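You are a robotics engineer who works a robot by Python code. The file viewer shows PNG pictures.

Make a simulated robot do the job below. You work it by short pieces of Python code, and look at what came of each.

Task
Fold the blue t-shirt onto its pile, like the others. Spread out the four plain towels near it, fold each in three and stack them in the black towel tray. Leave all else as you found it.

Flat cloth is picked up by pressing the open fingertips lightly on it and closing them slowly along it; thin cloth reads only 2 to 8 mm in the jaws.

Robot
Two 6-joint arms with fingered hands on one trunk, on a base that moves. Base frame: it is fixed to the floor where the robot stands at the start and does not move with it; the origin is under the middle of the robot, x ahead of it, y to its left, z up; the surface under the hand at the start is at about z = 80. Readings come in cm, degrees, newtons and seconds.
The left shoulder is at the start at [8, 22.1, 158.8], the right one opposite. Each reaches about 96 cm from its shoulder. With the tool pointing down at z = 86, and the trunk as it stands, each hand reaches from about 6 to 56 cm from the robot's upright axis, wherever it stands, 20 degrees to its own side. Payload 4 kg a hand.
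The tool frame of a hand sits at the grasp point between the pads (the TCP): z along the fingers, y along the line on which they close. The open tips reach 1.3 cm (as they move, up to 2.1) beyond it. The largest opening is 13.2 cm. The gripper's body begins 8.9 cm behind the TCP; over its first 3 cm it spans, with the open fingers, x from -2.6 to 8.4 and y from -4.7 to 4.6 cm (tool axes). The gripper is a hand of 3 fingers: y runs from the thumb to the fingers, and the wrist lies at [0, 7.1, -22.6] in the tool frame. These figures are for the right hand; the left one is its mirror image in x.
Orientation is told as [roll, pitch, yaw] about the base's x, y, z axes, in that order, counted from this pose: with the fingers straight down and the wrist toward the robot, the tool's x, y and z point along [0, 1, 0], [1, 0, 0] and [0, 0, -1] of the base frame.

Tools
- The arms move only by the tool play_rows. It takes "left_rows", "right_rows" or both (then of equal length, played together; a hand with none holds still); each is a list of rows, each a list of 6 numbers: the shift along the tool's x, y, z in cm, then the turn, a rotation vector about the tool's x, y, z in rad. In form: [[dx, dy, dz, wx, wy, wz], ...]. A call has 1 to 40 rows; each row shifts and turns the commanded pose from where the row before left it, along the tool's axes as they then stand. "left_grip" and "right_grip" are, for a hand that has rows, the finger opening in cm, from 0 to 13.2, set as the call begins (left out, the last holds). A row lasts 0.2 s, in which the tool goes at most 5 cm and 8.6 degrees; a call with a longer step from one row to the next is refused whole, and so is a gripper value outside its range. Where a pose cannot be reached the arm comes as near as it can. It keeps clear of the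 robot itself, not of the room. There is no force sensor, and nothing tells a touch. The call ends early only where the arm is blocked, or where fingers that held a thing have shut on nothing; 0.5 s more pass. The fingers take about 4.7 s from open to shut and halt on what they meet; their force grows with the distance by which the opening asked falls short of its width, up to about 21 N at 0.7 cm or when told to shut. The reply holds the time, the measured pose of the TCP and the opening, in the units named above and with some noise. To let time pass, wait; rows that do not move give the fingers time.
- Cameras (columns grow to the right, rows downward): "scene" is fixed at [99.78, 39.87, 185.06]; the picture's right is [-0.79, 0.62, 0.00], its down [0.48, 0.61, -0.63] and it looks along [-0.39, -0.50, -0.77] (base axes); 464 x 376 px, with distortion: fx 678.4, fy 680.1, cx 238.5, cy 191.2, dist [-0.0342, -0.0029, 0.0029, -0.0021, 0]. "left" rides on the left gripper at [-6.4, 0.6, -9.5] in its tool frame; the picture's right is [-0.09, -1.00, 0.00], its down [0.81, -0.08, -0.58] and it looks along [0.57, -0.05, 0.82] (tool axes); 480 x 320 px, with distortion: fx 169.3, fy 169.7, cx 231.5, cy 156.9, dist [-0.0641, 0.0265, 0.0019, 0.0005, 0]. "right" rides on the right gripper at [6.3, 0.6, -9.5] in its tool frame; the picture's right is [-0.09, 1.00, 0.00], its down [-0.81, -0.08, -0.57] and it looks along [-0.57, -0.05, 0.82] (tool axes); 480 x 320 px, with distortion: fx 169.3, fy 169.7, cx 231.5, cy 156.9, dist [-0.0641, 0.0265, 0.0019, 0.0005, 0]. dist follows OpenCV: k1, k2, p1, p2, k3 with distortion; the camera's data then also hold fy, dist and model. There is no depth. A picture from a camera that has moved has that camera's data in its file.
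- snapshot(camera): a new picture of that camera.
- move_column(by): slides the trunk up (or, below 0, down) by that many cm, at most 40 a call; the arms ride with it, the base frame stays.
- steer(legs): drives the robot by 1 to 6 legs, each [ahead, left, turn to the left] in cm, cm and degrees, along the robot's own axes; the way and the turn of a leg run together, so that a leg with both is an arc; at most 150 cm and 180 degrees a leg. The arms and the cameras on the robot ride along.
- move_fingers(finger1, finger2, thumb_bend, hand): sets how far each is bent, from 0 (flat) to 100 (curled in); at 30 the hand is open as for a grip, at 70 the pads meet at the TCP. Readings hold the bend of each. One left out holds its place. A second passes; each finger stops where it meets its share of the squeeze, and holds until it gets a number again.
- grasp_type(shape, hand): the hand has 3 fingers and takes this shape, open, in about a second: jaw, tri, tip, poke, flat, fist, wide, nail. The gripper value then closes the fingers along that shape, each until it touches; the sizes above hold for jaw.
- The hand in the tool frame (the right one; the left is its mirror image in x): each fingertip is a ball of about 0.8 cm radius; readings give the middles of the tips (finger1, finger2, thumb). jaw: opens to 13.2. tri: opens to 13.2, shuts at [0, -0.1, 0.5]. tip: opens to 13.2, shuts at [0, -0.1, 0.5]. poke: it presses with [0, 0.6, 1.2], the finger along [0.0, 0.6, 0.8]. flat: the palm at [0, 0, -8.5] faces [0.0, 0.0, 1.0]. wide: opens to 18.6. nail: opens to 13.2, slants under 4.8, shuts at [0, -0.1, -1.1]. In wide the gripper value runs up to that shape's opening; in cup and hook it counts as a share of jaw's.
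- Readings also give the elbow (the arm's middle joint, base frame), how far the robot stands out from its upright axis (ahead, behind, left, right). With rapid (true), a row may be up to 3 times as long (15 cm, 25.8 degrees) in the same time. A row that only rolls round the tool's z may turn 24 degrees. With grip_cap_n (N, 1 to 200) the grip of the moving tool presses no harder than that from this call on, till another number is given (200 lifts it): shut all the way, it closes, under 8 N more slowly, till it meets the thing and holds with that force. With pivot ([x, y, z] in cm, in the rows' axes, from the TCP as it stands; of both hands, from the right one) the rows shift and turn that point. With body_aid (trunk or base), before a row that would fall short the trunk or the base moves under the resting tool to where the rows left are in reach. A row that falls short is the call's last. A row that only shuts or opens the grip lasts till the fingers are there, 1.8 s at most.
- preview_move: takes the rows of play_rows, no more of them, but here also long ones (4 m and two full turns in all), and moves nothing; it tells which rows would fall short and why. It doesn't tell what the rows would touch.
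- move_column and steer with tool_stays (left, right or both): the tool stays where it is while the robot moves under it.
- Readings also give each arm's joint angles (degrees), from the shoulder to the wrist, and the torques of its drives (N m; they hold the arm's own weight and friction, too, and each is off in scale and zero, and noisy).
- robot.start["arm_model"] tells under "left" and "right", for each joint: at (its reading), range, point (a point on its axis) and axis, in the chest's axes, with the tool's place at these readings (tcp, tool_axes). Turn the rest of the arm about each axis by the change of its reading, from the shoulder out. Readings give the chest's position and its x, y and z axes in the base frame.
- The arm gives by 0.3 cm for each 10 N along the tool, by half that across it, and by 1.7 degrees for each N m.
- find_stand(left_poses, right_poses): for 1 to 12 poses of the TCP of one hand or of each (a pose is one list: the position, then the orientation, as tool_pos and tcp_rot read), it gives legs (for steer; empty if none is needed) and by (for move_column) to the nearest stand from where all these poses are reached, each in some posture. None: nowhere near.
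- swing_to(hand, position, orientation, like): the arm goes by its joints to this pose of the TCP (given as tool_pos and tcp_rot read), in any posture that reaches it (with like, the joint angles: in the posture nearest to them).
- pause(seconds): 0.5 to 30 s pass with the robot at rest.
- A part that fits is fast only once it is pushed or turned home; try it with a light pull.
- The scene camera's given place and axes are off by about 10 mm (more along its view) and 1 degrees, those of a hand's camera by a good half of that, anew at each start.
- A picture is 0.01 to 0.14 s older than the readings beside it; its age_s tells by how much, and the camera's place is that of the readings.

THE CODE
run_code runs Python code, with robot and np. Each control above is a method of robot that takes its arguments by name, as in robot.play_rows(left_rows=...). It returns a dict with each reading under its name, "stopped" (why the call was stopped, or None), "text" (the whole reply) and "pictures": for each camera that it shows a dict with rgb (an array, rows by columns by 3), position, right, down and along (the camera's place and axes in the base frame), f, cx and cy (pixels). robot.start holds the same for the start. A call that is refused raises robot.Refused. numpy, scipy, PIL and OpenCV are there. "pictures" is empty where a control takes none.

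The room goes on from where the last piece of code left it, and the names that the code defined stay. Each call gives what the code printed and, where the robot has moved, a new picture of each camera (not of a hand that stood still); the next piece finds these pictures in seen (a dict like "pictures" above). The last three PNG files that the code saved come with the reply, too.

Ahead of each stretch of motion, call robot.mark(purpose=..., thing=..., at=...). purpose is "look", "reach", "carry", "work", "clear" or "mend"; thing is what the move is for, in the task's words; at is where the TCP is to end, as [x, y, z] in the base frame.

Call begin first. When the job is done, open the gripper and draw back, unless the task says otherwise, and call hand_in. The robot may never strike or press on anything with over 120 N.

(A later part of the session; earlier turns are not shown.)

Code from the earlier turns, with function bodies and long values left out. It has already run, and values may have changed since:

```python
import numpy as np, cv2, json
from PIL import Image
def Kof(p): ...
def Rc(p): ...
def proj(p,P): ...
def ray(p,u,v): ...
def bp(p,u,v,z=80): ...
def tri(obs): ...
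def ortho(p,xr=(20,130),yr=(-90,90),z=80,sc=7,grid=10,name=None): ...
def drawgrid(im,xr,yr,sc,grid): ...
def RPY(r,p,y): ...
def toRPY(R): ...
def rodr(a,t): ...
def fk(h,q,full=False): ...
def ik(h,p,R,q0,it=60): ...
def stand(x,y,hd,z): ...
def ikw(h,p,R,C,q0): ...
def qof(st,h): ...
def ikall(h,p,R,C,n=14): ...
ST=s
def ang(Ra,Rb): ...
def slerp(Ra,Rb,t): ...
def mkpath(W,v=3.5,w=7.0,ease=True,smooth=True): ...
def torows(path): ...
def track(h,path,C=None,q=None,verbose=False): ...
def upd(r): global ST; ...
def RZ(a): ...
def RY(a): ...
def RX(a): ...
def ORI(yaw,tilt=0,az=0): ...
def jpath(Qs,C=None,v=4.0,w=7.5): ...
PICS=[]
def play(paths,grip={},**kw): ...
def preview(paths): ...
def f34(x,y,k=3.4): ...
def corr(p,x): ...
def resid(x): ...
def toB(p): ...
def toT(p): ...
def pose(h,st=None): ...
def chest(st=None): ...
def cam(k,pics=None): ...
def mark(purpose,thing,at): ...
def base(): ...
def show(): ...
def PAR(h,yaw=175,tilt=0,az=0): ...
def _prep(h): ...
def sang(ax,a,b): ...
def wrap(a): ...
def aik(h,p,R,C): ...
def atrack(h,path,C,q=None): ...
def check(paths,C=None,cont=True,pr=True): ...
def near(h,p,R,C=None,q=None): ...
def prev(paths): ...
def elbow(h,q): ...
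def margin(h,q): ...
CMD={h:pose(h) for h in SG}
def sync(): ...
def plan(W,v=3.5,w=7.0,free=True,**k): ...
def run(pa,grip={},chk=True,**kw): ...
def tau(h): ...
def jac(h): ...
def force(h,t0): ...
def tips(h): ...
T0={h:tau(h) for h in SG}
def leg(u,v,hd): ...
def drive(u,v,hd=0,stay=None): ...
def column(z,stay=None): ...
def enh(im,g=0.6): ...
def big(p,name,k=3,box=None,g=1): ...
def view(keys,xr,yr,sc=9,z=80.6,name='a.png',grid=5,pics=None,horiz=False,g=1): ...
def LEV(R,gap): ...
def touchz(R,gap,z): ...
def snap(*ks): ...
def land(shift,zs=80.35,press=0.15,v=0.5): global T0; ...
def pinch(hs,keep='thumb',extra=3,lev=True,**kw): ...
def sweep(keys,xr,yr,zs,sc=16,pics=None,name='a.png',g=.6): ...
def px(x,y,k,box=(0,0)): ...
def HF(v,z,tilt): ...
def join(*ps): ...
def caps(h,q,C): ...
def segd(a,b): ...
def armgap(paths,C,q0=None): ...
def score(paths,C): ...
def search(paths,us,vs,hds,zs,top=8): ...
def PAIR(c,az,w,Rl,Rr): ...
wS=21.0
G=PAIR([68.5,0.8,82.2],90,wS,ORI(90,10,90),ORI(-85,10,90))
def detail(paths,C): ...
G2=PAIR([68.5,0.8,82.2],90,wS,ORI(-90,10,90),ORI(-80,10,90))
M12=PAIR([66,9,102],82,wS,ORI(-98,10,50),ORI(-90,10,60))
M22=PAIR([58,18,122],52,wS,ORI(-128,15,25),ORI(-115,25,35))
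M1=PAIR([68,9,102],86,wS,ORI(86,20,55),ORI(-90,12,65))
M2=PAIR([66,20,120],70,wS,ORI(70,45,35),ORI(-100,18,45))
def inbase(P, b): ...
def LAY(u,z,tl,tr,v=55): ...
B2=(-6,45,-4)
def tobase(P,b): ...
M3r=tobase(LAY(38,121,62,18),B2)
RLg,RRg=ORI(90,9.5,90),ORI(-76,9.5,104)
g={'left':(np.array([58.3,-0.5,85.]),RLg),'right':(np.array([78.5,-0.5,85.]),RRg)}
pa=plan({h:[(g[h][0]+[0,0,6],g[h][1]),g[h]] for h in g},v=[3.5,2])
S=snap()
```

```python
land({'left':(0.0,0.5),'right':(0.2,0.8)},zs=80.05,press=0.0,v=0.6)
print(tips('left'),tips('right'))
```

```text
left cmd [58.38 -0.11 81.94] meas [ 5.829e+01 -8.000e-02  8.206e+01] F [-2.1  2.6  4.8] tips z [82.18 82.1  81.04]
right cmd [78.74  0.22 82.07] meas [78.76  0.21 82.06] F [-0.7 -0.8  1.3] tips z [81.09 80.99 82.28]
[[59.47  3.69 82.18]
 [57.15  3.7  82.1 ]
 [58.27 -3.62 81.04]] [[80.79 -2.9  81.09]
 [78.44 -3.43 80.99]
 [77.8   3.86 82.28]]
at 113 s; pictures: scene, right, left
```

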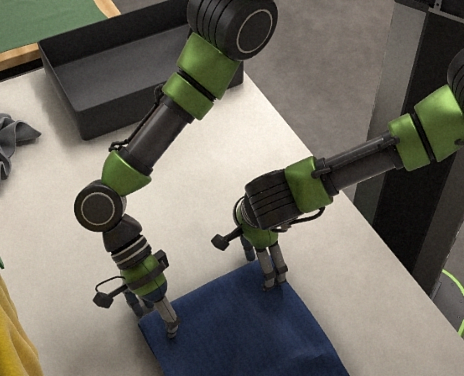

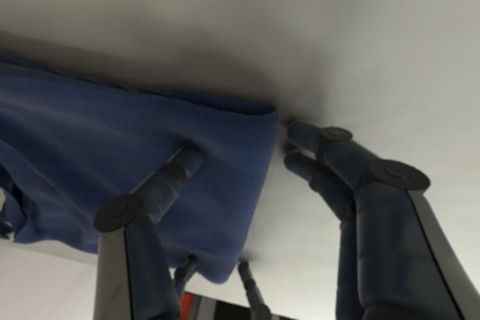

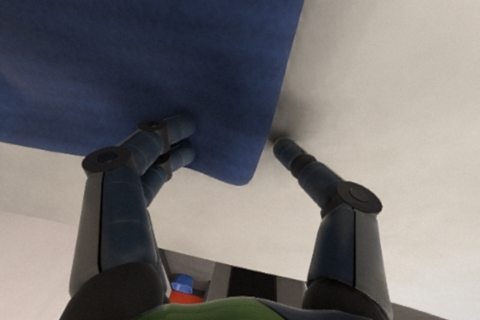

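```python
def scoop(spec,extra=3,cap=20,gend=0.6):
    """spec: hand->(yaw, inner 'thumb'/'fingers', dz between tips, extra press). Inner tip stays, outer tip runs along the table"""
    pa={}; N=max(int(np.ceil((ST[h+'_finger_gap']-gend)/2/0.28)) for h in spec)+extra
    for h,(yaw,inner,dz,dp) in spec.items():
        gap=ST[h+'_finger_gap']; p,R=CMD[h]; az=yaw if inner=='fingers' else yaw+180
        loc=lambda g:np.array([0,g/2+.8,.55]) if inner=='fingers' else np.array([0,-g/2-.85,.45])
        tip=p+R@loc(gap)-[0,0,dp]; L=[(p,R)]
        for i in range(1,N+1):
            g=max(gend,gap-0.56*i); t=min(cap,np.degrees(np.arcsin(min(1,dz/(g+1.65))))); Ri=ORI(yaw,t,az); L.append((tip-Ri@loc(g),Ri))
        pa[h]=L
    r=run(pa,{h:0 for h in spec},chk=False)
    for h in spec: print(h,'gap',ST[h+'_finger_gap'],'bend',ST[h+'_bend'],'pos',pose(h)[0].round(2),'F',force(h,T0[h]))
mark('work','the blue t-shirt',[58.3,2.5,82.3])
scoop({'left':(90,'fingers',1.2,-0.03),'right':(-76,'thumb',1.15,0.15)})
```

```text
left gap 0.46 bend [68.0, 68.0, 69.0] pos [58.26  2.44 82.22] F [-0.5  2.7  4.2]
right gap 0.26 bend [70.0, 70.0, 66.0] pos [78.17  2.58 82.11] F [ 2.1  1.  -5.9]
at 117 s; pictures: scene, right, left
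```

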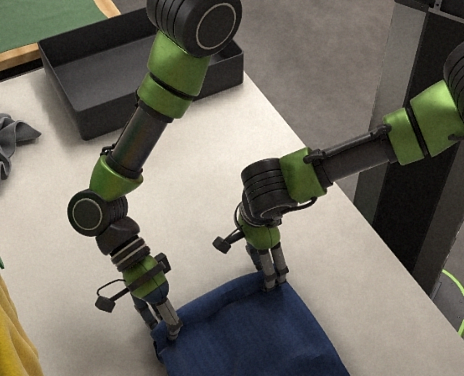

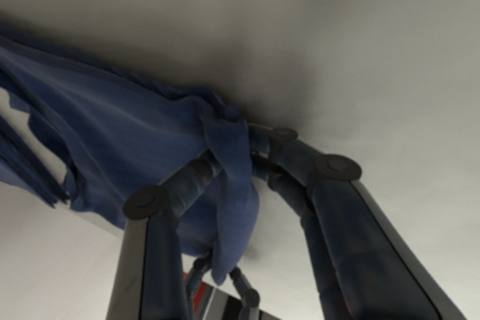

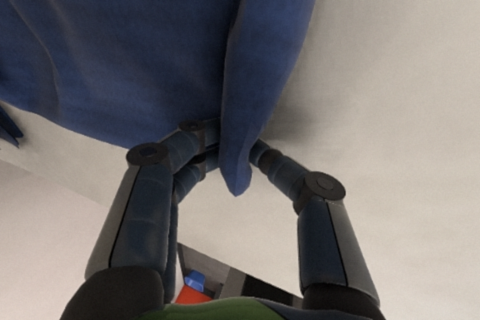

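```python
wS=20.0
M0=PAIR([68.2,3.5,88],90,wS,ORI(90,18,85),ORI(-78,16,100))
M1=PAIR([68,10,102],86,wS,ORI(86,22,55),ORI(-84,12,70))
pa=plan(join(M0,M1),v=[1.6,2.8],free=False); check(pa)
mark('carry','the blue t-shirt',M1['left'][0])
run(pa); show()
```

```text
left n 12 margin 25 (row 12 j5) maxstep 6 q0 [-52.0, 20.0, 44.0, 22.0, -57.0, 101.0] qend [-42.0, -1.0, 104.0, 20.0, -90.0, 96.0] elbow zmin 121 wrist umax 58 zmin 106
right OUT OF REACH rows [0] of 13
t 119.6 stopped None base(T) [20.7 -5.1 30.2] chest z 158.69
  left [ 57.89  10.77 101.99] z [ 0.21  0.31 -0.93] y [0.04 0.95 0.32] gap 0.43 q [-42.0, -1.0, 104.0, 20.0, -90.0, 96.0]
  right [ 77.88   9.34 101.96] z [ 0.07  0.19 -0.98] y [ 0.11 -0.98 -0.19] gap 0.24 q [5.0, 6.0, 92.0, 47.0, -77.0, 105.0]
at 120 s; pictures: scene, right, left
```

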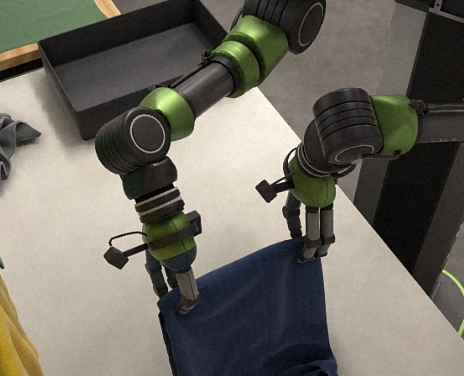

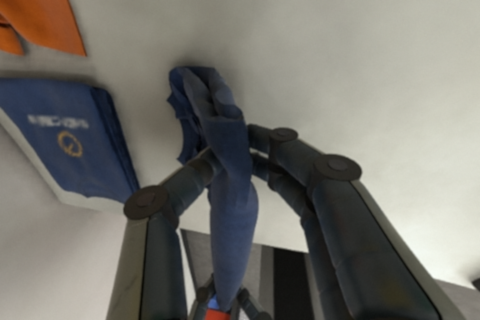

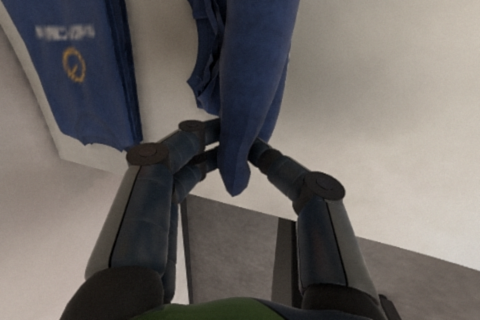

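```python
def LAY(u,z,tl,tr,v=55,yr=-135): return PAIR([u,v,z],0,wS,ORI(8,tl,0),ORI(yr,tr,0))
B2=(-8,45,-3)
M2=PAIR([66,19,119],72,wS,ORI(72,45,35),ORI(-95,18,45))
M3r=tobase(LAY(38.5,121,62,18),B2); M3=inbase(M3r,base())
pa=plan(join(M2,M3),v=[3,2.5],w=5,free=False); check(pa); print(armgap(pa,chest()),M3['left'][0],M3['right'][0])
mark('carry','the blue t-shirt',M3['left'][0])
run(pa); show()
```

```text
left n 16 margin 3 (row 16 j3) maxstep 9 q0 [-42.0, -1.0, 104.0, 20.0, -90.0, 96.0] qend [1.0, -22.0, 144.0, 4.0, -100.0, 9.0] elbow zmin 121 wrist umax 53 zmin 125
right n 16 margin 9 (row 16 j6) maxstep 5 q0 [5.0, 6.0, 91.0, 47.0, -77.0, 105.0] qend [-35.0, 1.0, 130.0, 2.0, -77.0, 163.0] elbow zmin 121 wrist umax 77 zmin 123
7.9668695752478484 [ 48.66338677  37.08021685 121.        ] [ 59.60004278  20.33538017 121.        ]
t 124.6 stopped None base(T) [20.7 -5.1 30.2] chest z 158.7
  left [ 48.63  37.06 121.09] z [ 0.73  0.49 -0.47] y [0.32 0.37 0.87] gap 0.46 q [1.0, -22.0, 145.0, 4.0, -101.0, 9.0]
  right [ 59.46  20.48 120.93] z [ 0.26  0.17 -0.95] y [-0.18 -0.96 -0.22] gap 0.22 q [-36.0, 1.0, 130.0, 1.0, -77.0, 163.0]
at 125 s; pictures: scene, right, left
```

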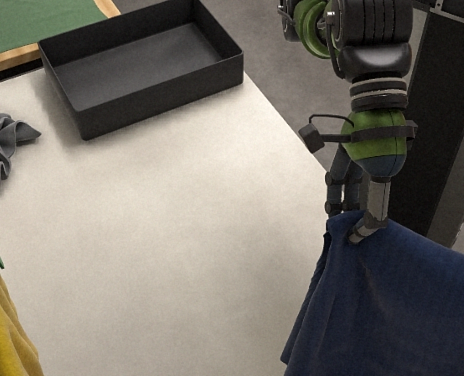

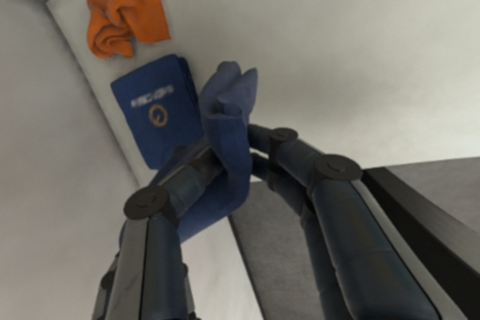

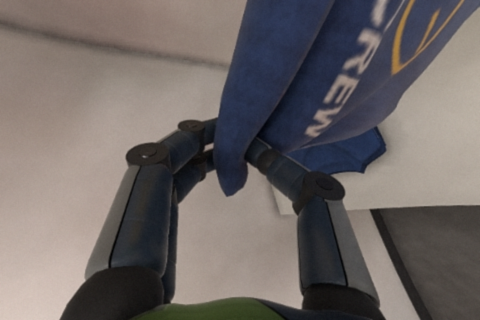

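```python
Rr=cam('right'); Ll=cam('left')
print('wall/floor',[bp(Rr,*uv,0).round(0).tolist() for uv in [(232,225),(252,285)]],[bp(Ll,*uv,0).round(0).tolist() for uv in [(382,212),(440,310)]])
print('table corner',bp(Ll,280,215,80).round(1))
for i,P in enumerate(PICS):
    pass
a=ortho(Ll,xr=(-90,60),yr=(-40,110),sc=4,z=0,grid=20); b=ortho(Rr,xr=(-90,60),yr=(-40,110),sc=4,z=0,grid=20); c=ortho(cam('left',S),xr=(-90,60),yr=(-40,110),sc=4,z=0,grid=20)
Image.fromarray(enh(np.hstack([a,b,c]),.7)).save('a.png')
view(['right'],(38,85),(35,75),sc=18,z=83.8,name='b.png',g=.6)
```

```text
wall/floor [[-60.0, 86.0, 0.0], [-161.0, 87.0, 0.0]] [[13.0, 81.0, 0.0], [-35.0, 78.0, -0.0]]
table corner [34.1 81.5 80. ]
at 125 s; pictures: a.png, b.png
```

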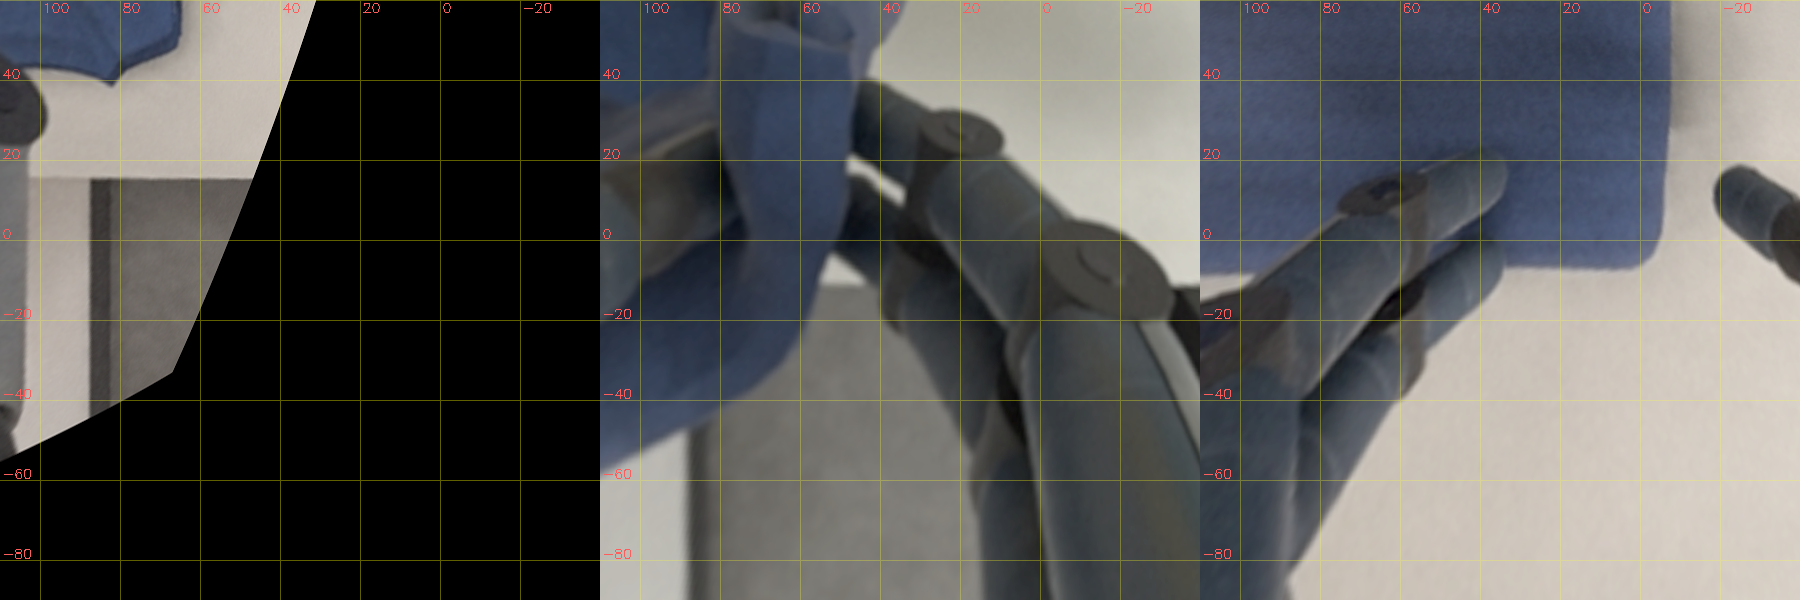

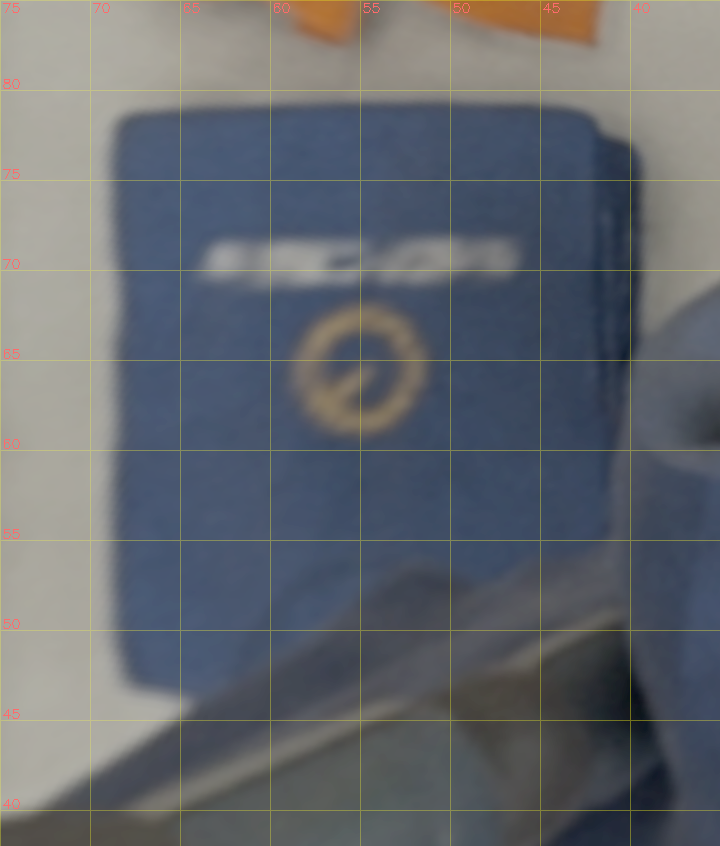

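```python
mark('carry','the blue t-shirt',[38.5,65,121])
drive(*B2); show(); print(ST['stands out'])
S=snap('left','right'); big(S['right'],'b.png',3,g=.6);big(S['left'],'c.png',3,g=.6)
```

```text
t 128.9 stopped None base(T) [-7.4 45.4 -2.8] chest z 158.7
  left [ 38.18  65.66 121.1 ] z [ 0.88  0.01 -0.47] y [0.46 0.14 0.87] gap 0.46 q [1.0, -22.0, 145.0, 4.0, -101.0, 9.0]
  right [ 38.26  45.84 120.91] z [ 0.31 -0.   -0.95] y [-0.67 -0.71 -0.22] gap 0.19 q [-36.0, 1.0, 130.0, 1.0, -77.0, 163.0]
[50.0, 29.0, 30.0, 32.0]
at 129 s; pictures: scene, right, left, b.png, c.png
```

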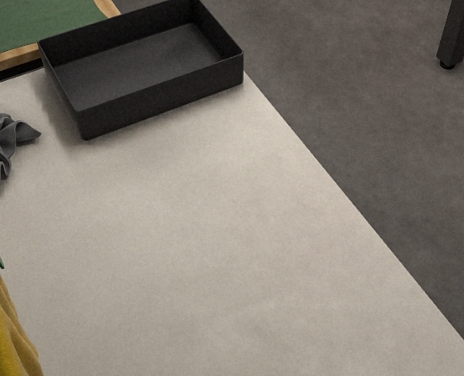

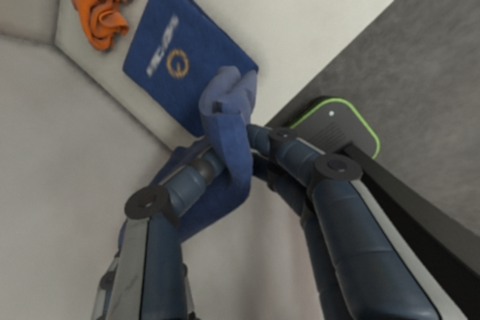

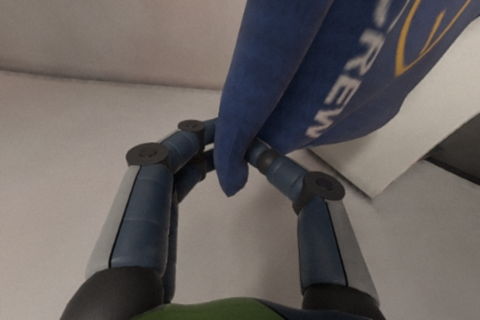

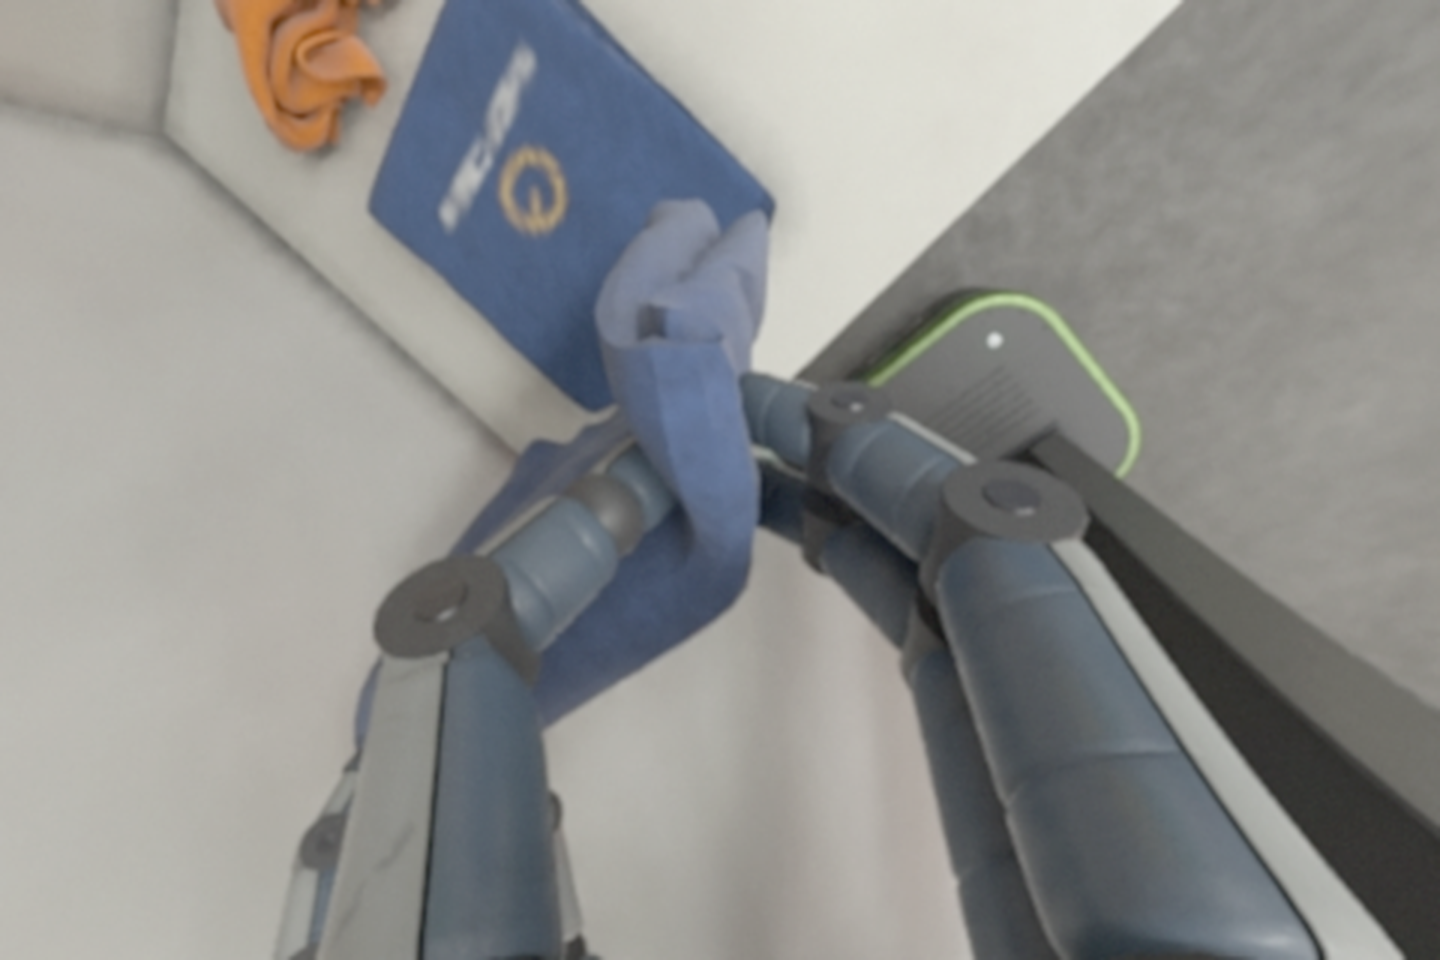

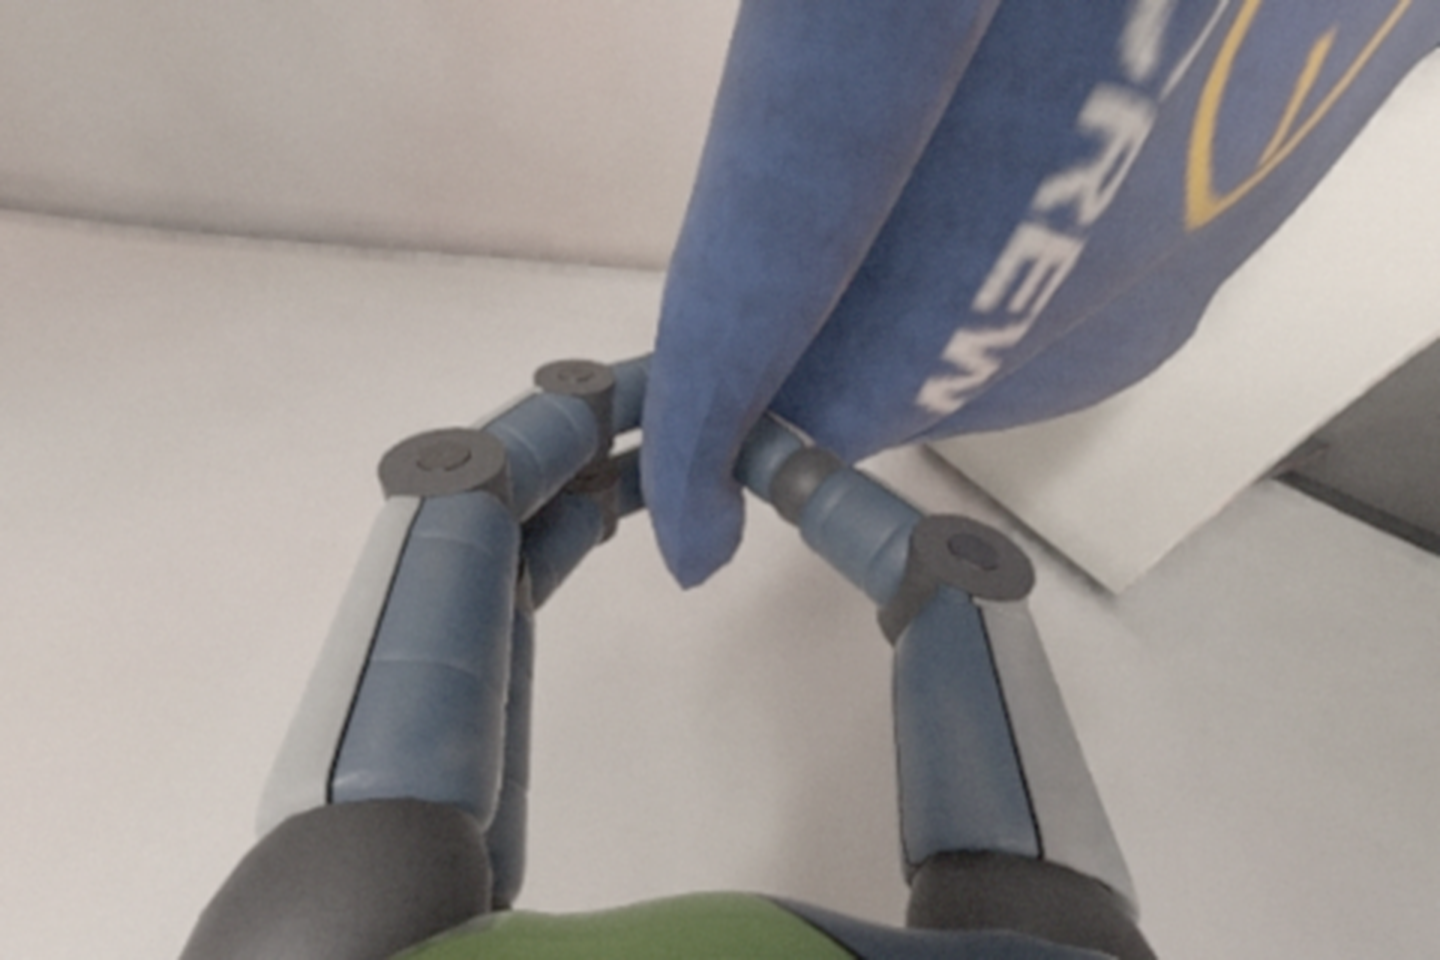

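```python
vP=55.2
A_=join(LAY(38.6,115,56,14,vP),LAY(44,111.7,52,10,vP),LAY(51,106,48,4,vP,-133),LAY(57,101,44,0,vP,-130))
pa=plan(A_,v=[2.5,2,2.2,2.2],w=5); check(pa); print(armgap(pa,chest()))
for u in [0,10,18,22,25]:
    print(u,score(join(LAY(57,101,44,0,vP,-130)),stand(u,45.4,-3,158.7)), [score(join(LAY(57,101,44,0,vP,-130),LAY(66,93.5,28,-8,vP,-135),LAY(74.3,87.3,10,-18,vP,-140)),stand(u,45.4,-3,z)) for z in (158.7,154)])
mark('carry','the blue t-shirt',A_['left'][-1][0])
run(pa); show()
S=snap('left','right'); big(S['right'],'b.png',3,g=.6);big(S['left'],'c.png',3,g=.6)
```

```text
left n 16 margin 3 (row 0 j3) maxstep 5 q0 [0.0, -21.0, 144.0, 4.0, -101.0, 10.0] qend [1.0, 11.0, 84.0, 5.0, -91.0, 8.0] elbow zmin 121 wrist umax 46 zmin 122
right n 16 margin 9 (row 0 j6) maxstep 7 q0 [-35.0, 1.0, 130.0, 2.0, -77.0, 163.0] qend [-20.0, 30.0, 59.0, 25.0, -56.0, 139.0] elbow zmin 121 wrist umax 52 zmin 124
7.813015237688049
0 (21.5, 8.2) [(-99.0, -99), (-99.0, -99)]
10 (8.2, 8.2) [(-99.0, -99), (-99.0, -99)]
18 (8.4, 8.2) [(-99.0, -99), (5.5, 7.3)]
22 (8.5, 8.2) [(8.5, 7.3), (2.2, 7.3)]
25 (4.5, 8.2) [(4.5, 7.3), (0.6, 7.3)]
t 133.1 stopped None base(T) [-7.4 45.4 -2.8] chest z 158.69
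  left [ 56.99  65.09 100.98] z [ 0.69 -0.   -0.72] y [0.71 0.13 0.69] gap 0.48 q [1.0, 10.0, 86.0, 5.0, -91.0, 7.0]
  right [ 56.99  45.18 101.  ] z [ 0.  0. -1.] y [-0.64 -0.77  0.  ] gap 0.22 q [-20.0, 29.0, 61.0, 24.0, -57.0, 140.0]
at 133 s; pictures: scene, right, left, b.png, c.png
```

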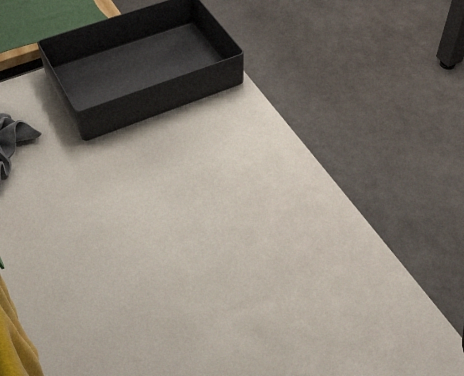

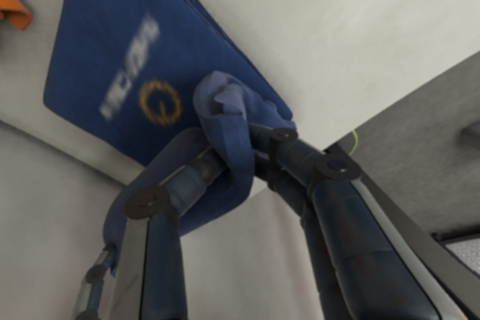

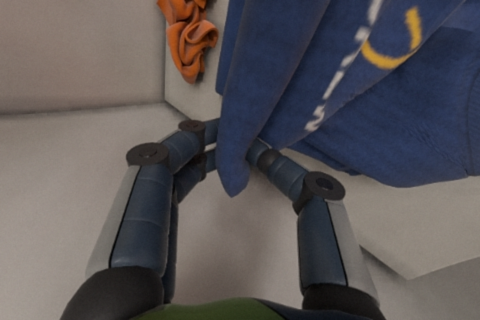

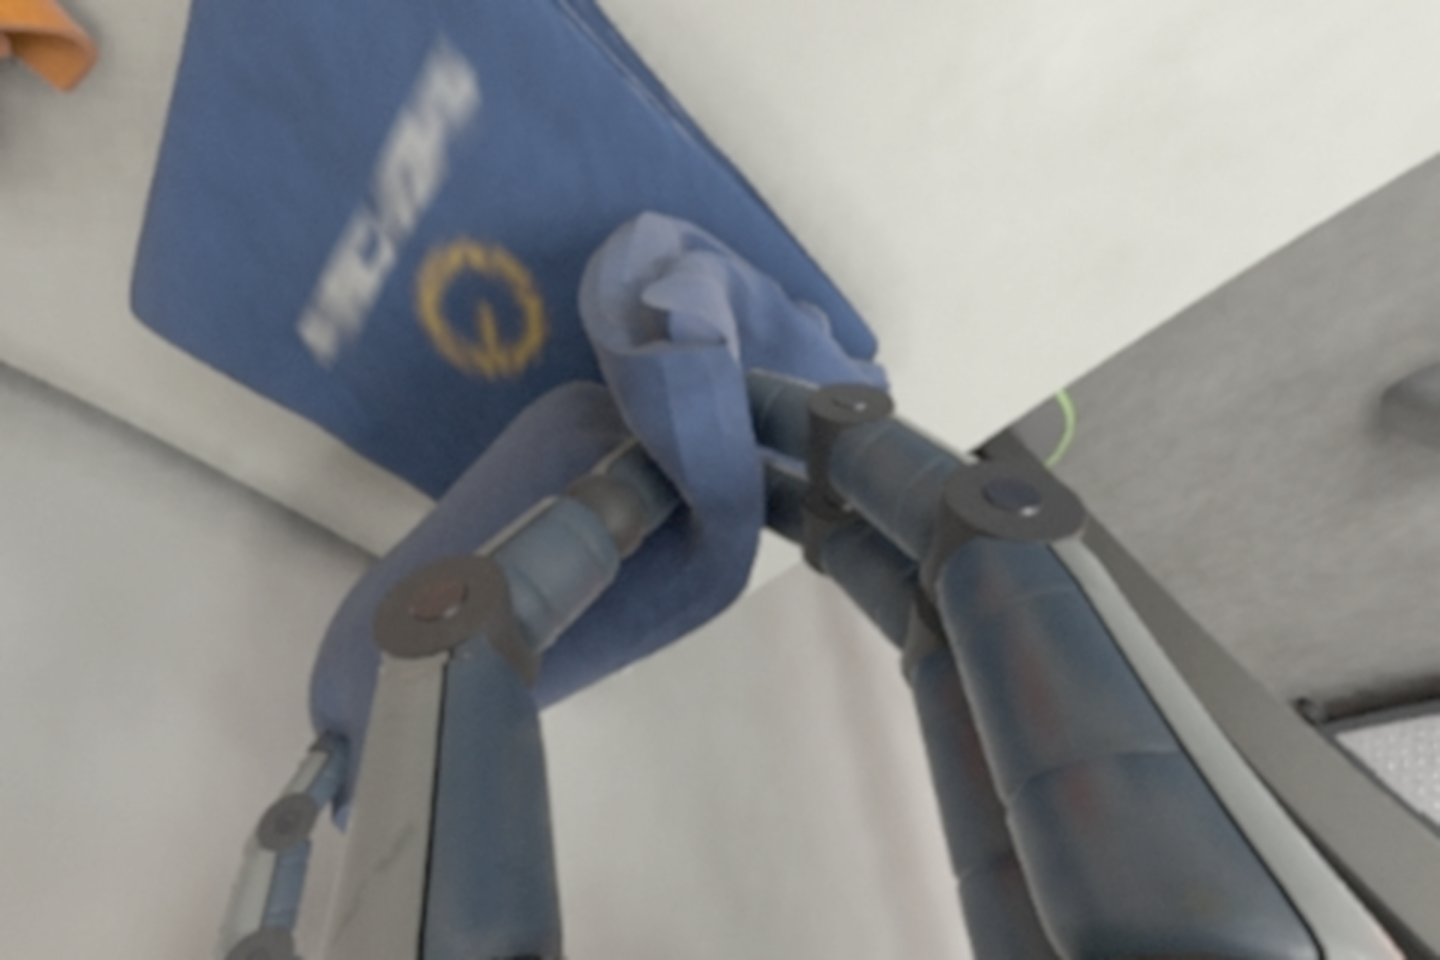

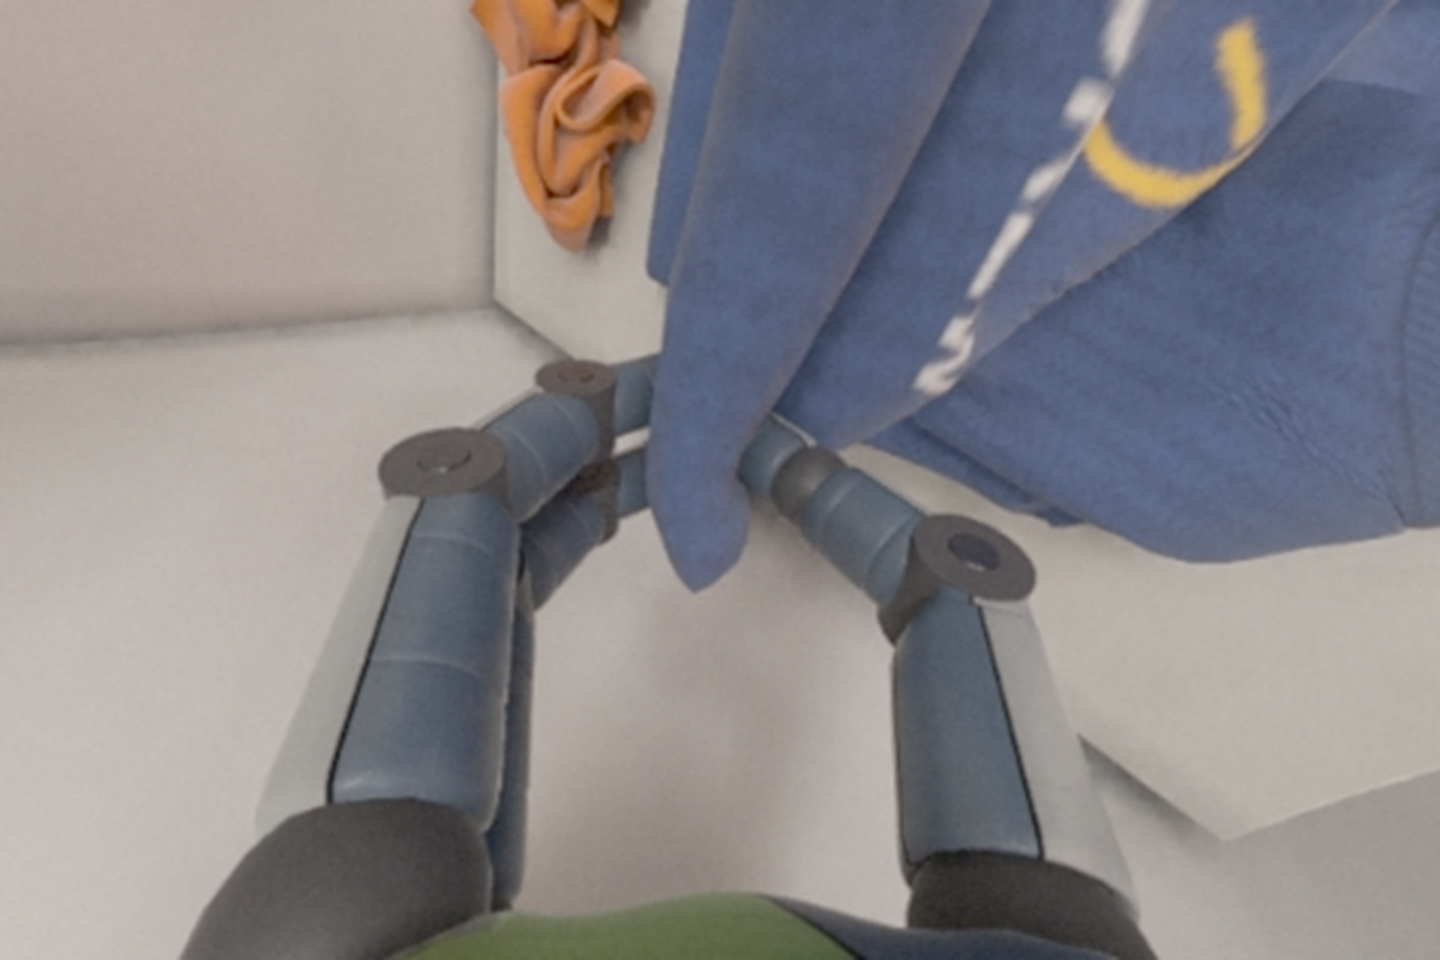

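```python
mark('carry','the blue t-shirt',pose('left')[0])
r=drive(22.5,45.2,-3,'both'); show()
if not r['stopped']:
    B_=join(LAY(66,94.3,28,-8,vP,-135),LAY(73.8,88.3,10,-18,vP,-140))
    pa=plan(B_,v=[2.2,1.8],w=5); check(pa)
    mark('carry','the blue t-shirt',B_['left'][-1][0])
    run(pa); show()
    S=snap('left','right'); big(S['right'],'b.png',3,g=.6);big(S['left'],'c.png',3,g=.6)
```

```text
t 140.1 stopped None base(T) [22.4 45.5 -2.8] chest z 158.7
  left [ 57.41  65.13 101.02] z [ 0.69  0.   -0.72] y [0.71 0.14 0.69] gap 0.48 q [-0.0, -36.0, 126.0, 5.0, -85.0, 9.0]
  right [ 57.45  45.19 100.99] z [ 0.  0. -1.] y [-0.64 -0.77 -0.  ] gap 0.22 q [-39.0, -14.0, 114.0, 11.0, -61.0, 164.0]
left n 13 margin 8 (row 4 j2) maxstep 7 q0 [-1.0, -35.0, 125.0, 5.0, -86.0, 9.0] qend [2.0, 15.0, 62.0, 6.0, -106.0, 9.0] elbow zmin 121 wrist umax 77 zmin 112
right n 13 margin 9 (row 0 j6) maxstep 7 q0 [-38.0, -14.0, 114.0, 11.0, -61.0, 163.0] qend [-24.0, 24.0, 47.0, 23.0, -51.0, 154.0] elbow zmin 121 wrist umax 76 zmin 111
t 143.9 stopped None base(T) [22.4 45.5 -2.8] chest z 158.7
  left [73.86 65.24 88.3 ] z [ 0.17 -0.   -0.98] y [0.98 0.14 0.17] gap 0.5 q [2.0, 14.0, 63.0, 6.0, -106.0, 8.0]
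  right [73.83 45.26 88.23] z [-0.31  0.   -0.95] y [-0.73 -0.64  0.24] gap 0.22 q [-24.0, 23.0, 49.0, 23.0, -52.0, 154.0]
at 144 s; pictures: scene, right, left, b.png, c.png
```

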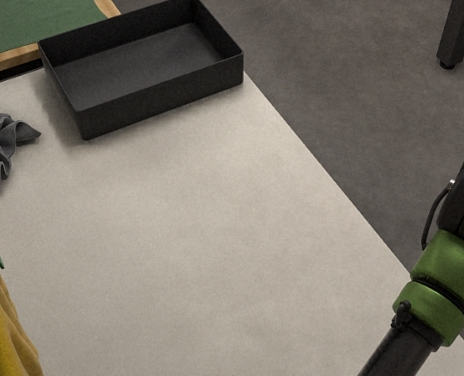

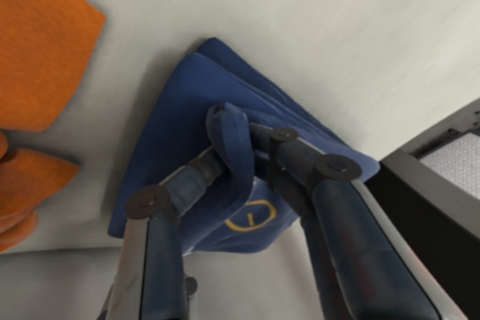

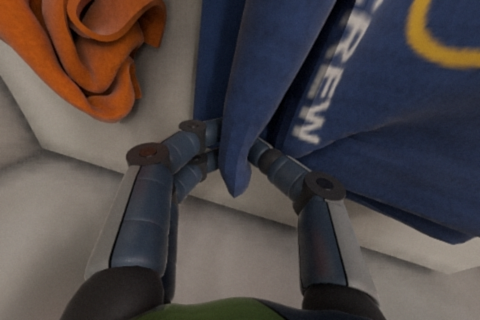

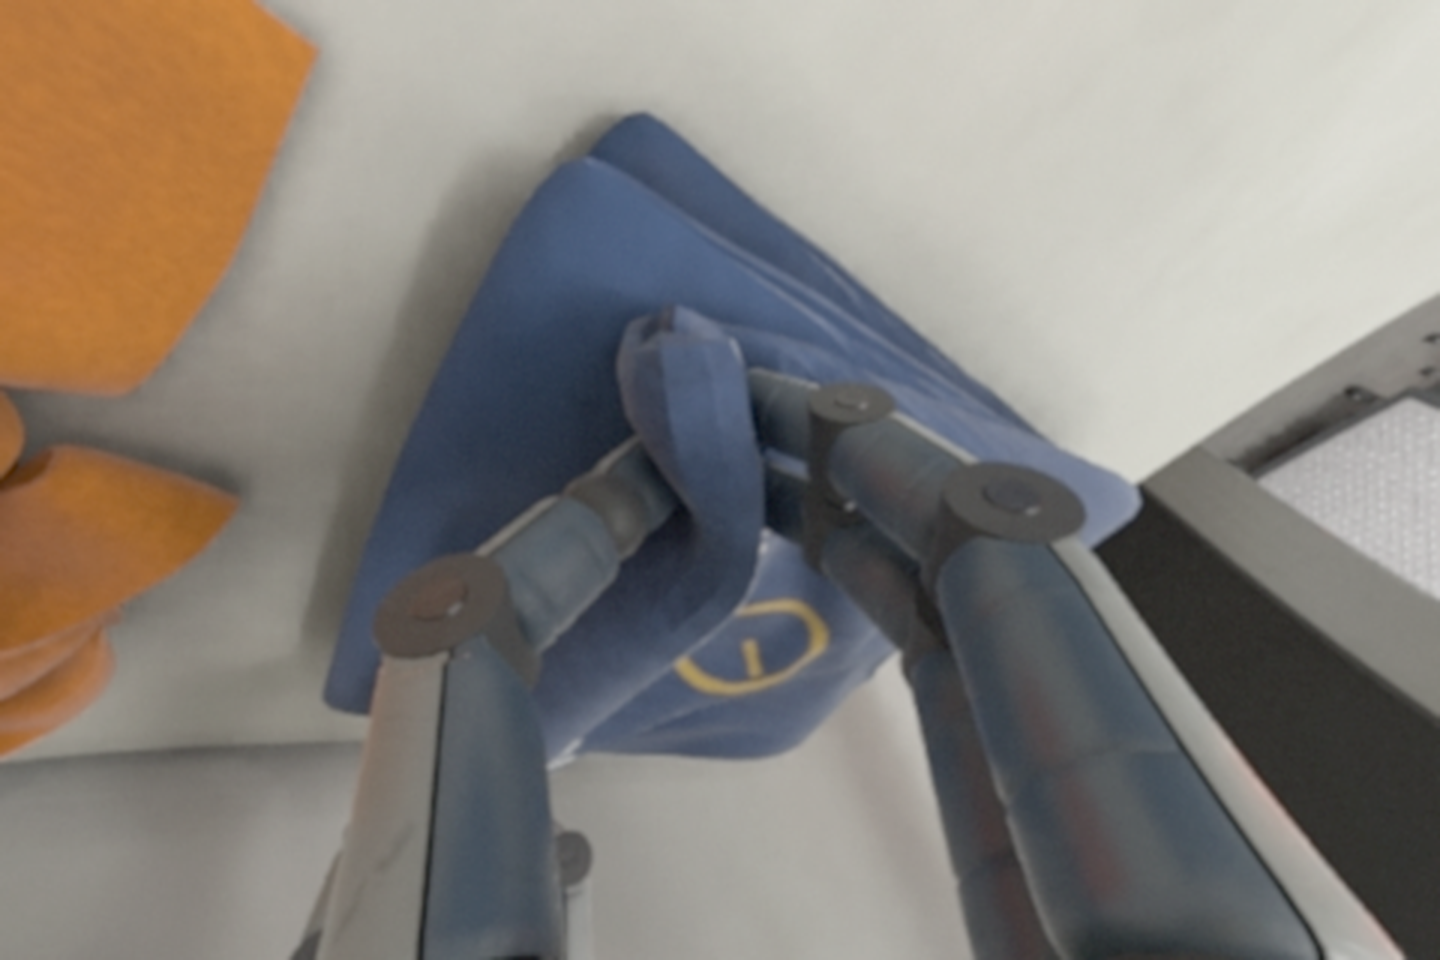

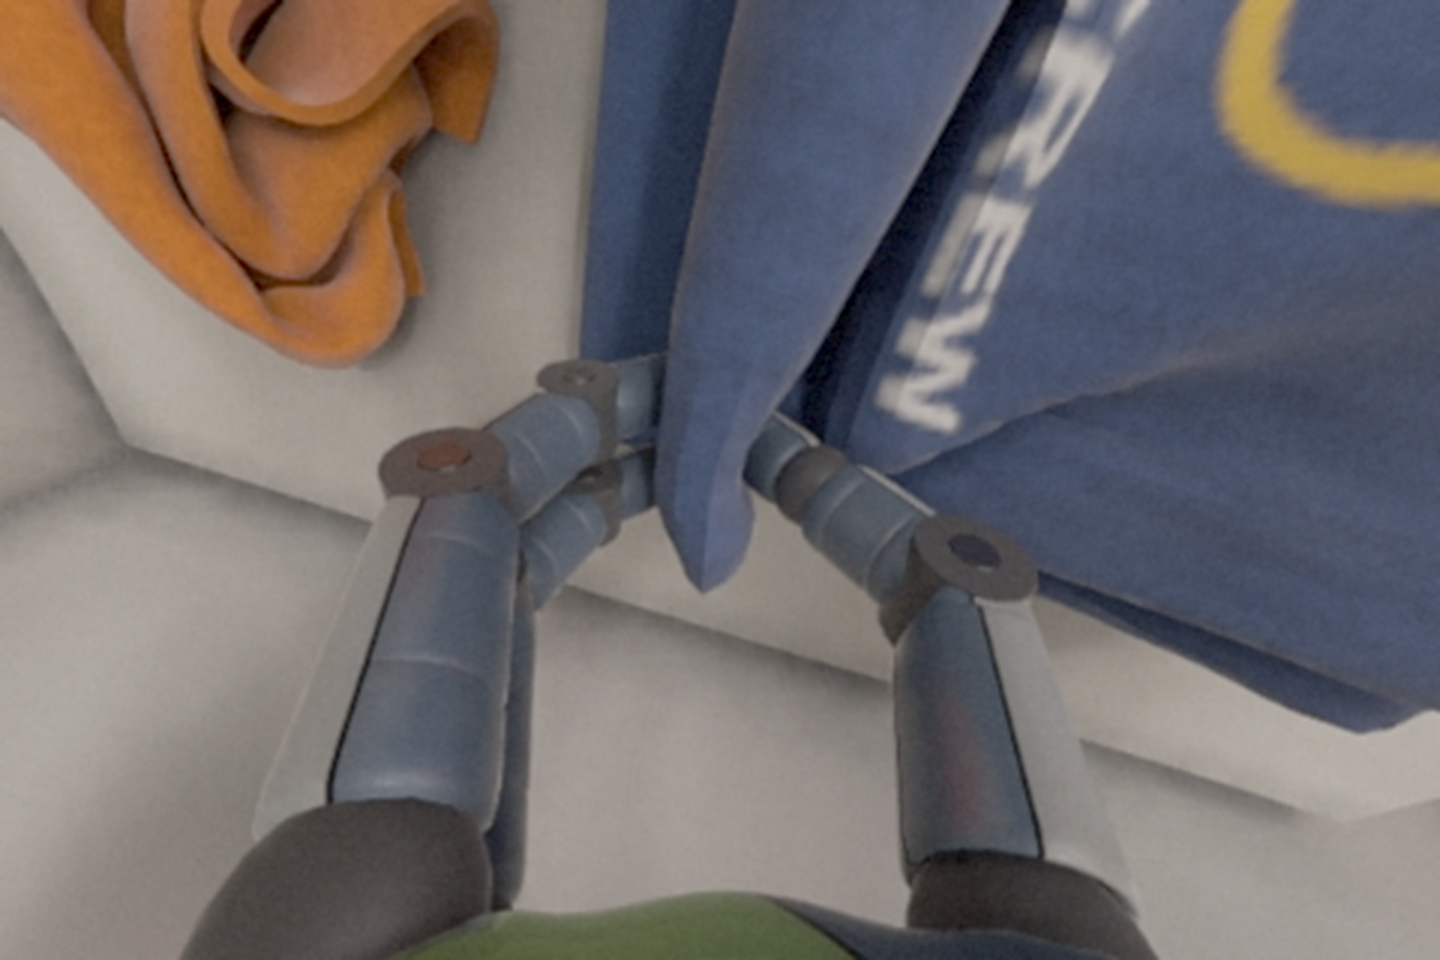

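```python
Rr,Ll=cam('right',S),cam('left',S)
for z in [85,85.5,86,86.5,87]:
    print(z,'logo R',bp(Rr,*px(753,647,3),z).round(1),'logo L far edge',bp(Ll,*px(1235,80,3),z).round(1),'left edge',bp(Ll,*px(1400,180,3),z).round(1),'| shoulderR',bp(Rr,*px(1140,495,3),z-1.5).round(1),'shoulderL',bp(Ll,*px(1420,705,3),z-1.5).round(1))
print('pile corner L',bp(Ll,*px(1375,732,3),81).round(1))
a=enh(ortho(Rr,xr=(38,85),yr=(35,75),sc=16,z=86,grid=5),.6);b=enh(ortho(Ll,xr=(38,85),yr=(35,75),sc=16,z=86,grid=5),.6)
Image.fromarray(np.hstack([b,a])).save('a.png')
```

```text
85 logo R [60.9 57.6 85. ] logo L far edge [66. 56. 85.] left edge [62.1 56.8 85. ] | shoulderR [42.2 40.1 83.5] shoulderL [46.2 69.8 83.5]
85.5 logo R [61.8 56.8 85.5] logo L far edge [66.3 56.1 85.5] left edge [62.6 56.9 85.5] | shoulderR [43.8 40.1 84. ] shoulderL [47.1 69.5 84. ]
86 logo R [62.7 56.  86. ] logo L far edge [66.5 56.2 86. ] left edge [63. 57. 86.] | shoulderR [45.4 40.1 84.5] shoulderL [48.  69.1 84.5]
86.5 logo R [63.6 55.2 86.5] logo L far edge [66.8 56.3 86.5] left edge [63.4 57.1 86.5] | shoulderR [46.9 40.1 85. ] shoulderL [48.9 68.7 85. ]
87 logo R [64.5 54.4 87. ] logo L far edge [67.1 56.4 87. ] left edge [63.8 57.1 87. ] | shoulderR [48.5 40.1 85.5] shoulderL [49.8 68.4 85.5]
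pile corner L [41.1 73.8 81. ]
at 144 s; pictures: a.png
```

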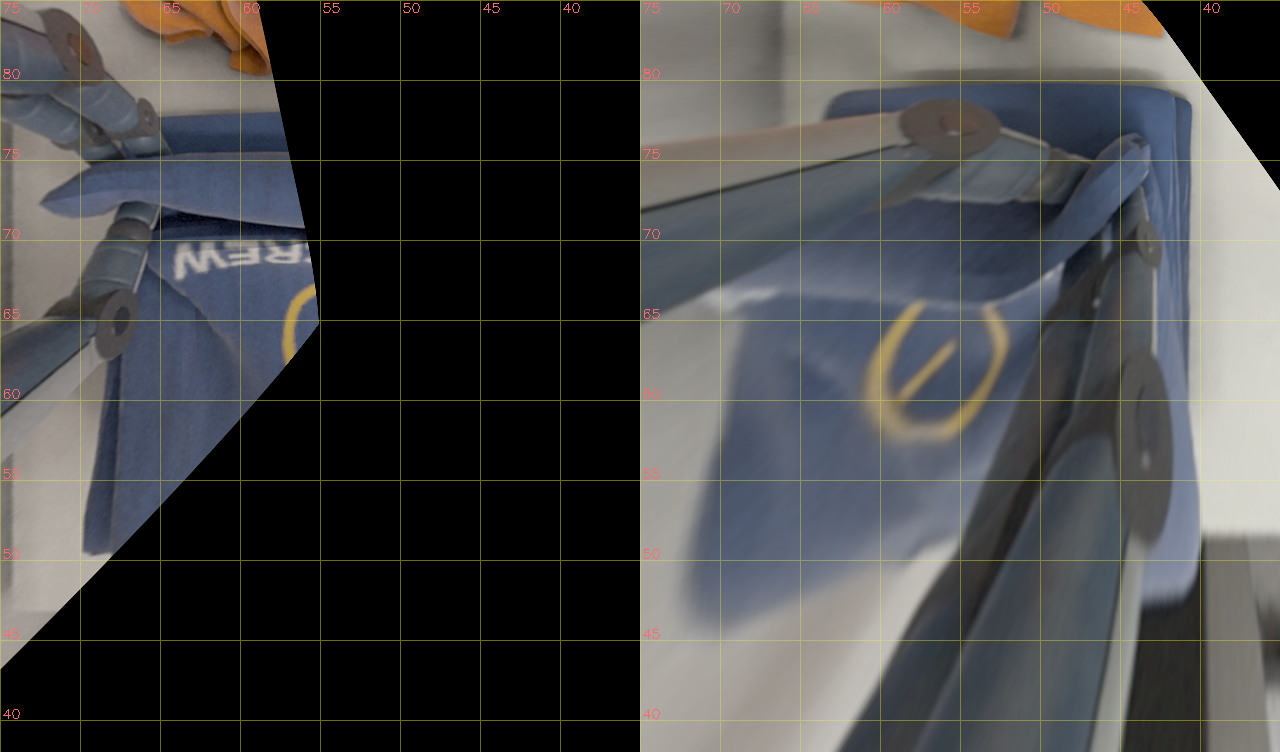

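```python
pa=plan(join(LAY(74.7,87.2,8,-20,vP,-142)),v=0.8); check(pa)
mark('carry','the blue t-shirt',[74.7,65.2,87.2]); run(pa)
up={'left':(np.array([72,62,104.]),ORI(60,35,0)),'right':(np.array([70,36,102.]),ORI(-110,20,0))}
C_=join(LAY(75.6,87.4,10,-16,vP,-142),LAY(77,87.4,14,-8,vP,-140),LAY(80.3,87.4,22,4,vP,-138),LAY(80,92,28,10,vP,-132),up)
pa=plan(C_,v=[0.4,0.6,1.4,2,3.2],w=5.5,free=False); check(pa); print(armgap(pa,chest()))
mark('clear','the blue t-shirt',up['left'][0])
run(pa,{'left':4,'right':4}); show()
S=snap('left','right'); big(S['right'],'b.png',3,g=.6);big(S['left'],'c.png',3,g=.6); view(['left','right'],(38,110),(32,78),sc=14,z=85.5,g=.6,pics=S,horiz=True)
```

```text
left n 2 margin 9 (row 0 j5) maxstep 4 q0 [2.0, 14.0, 62.0, 6.0, -106.0, 9.0] qend [2.0, 19.0, 54.0, 6.0, -104.0, 8.0] elbow zmin 123 wrist umax 78 zmin 111
right n 2 margin 18 (row 1 j6) maxstep 6 q0 [-24.0, 23.0, 48.0, 23.0, -51.0, 154.0] qend [-23.0, 29.0, 37.0, 24.0, -48.0, 154.0] elbow zmin 126 wrist umax 77 zmin 110
left n 21 margin 11 (row 0 j5) maxstep 9 q0 [2.0, 18.0, 54.0, 6.0, -104.0, 8.0] qend [5.0, -12.0, 113.0, 34.0, -91.0, 51.0] elbow zmin 121 wrist umax 79 zmin 111
right n 21 margin 17 (row 21 j2) maxstep 9 q0 [-23.0, 29.0, 38.0, 24.0, -48.0, 154.0] qend [-15.0, -11.0, 109.0, 34.0, -61.0, 108.0] elbow zmin 121 wrist umax 77 zmin 110
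6.934281946921926
t 150.7 stopped None base(T) [22.4 45.5 -2.8] chest z 158.7
  left [ 71.91  61.94 103.96] z [ 0.57 -0.   -0.82] y [0.41 0.87 0.29] gap 3.94 q [5.0, -12.0, 114.0, 34.0, -91.0, 51.0]
  right [ 69.99  36.05 102.03] z [ 0.34  0.   -0.94] y [-0.32 -0.94 -0.12] gap 3.98 q [-15.0, -11.0, 109.0, 34.0, -61.0, 108.0]
at 151 s; pictures: scene, right, left, b.png, c.png, a.png
```

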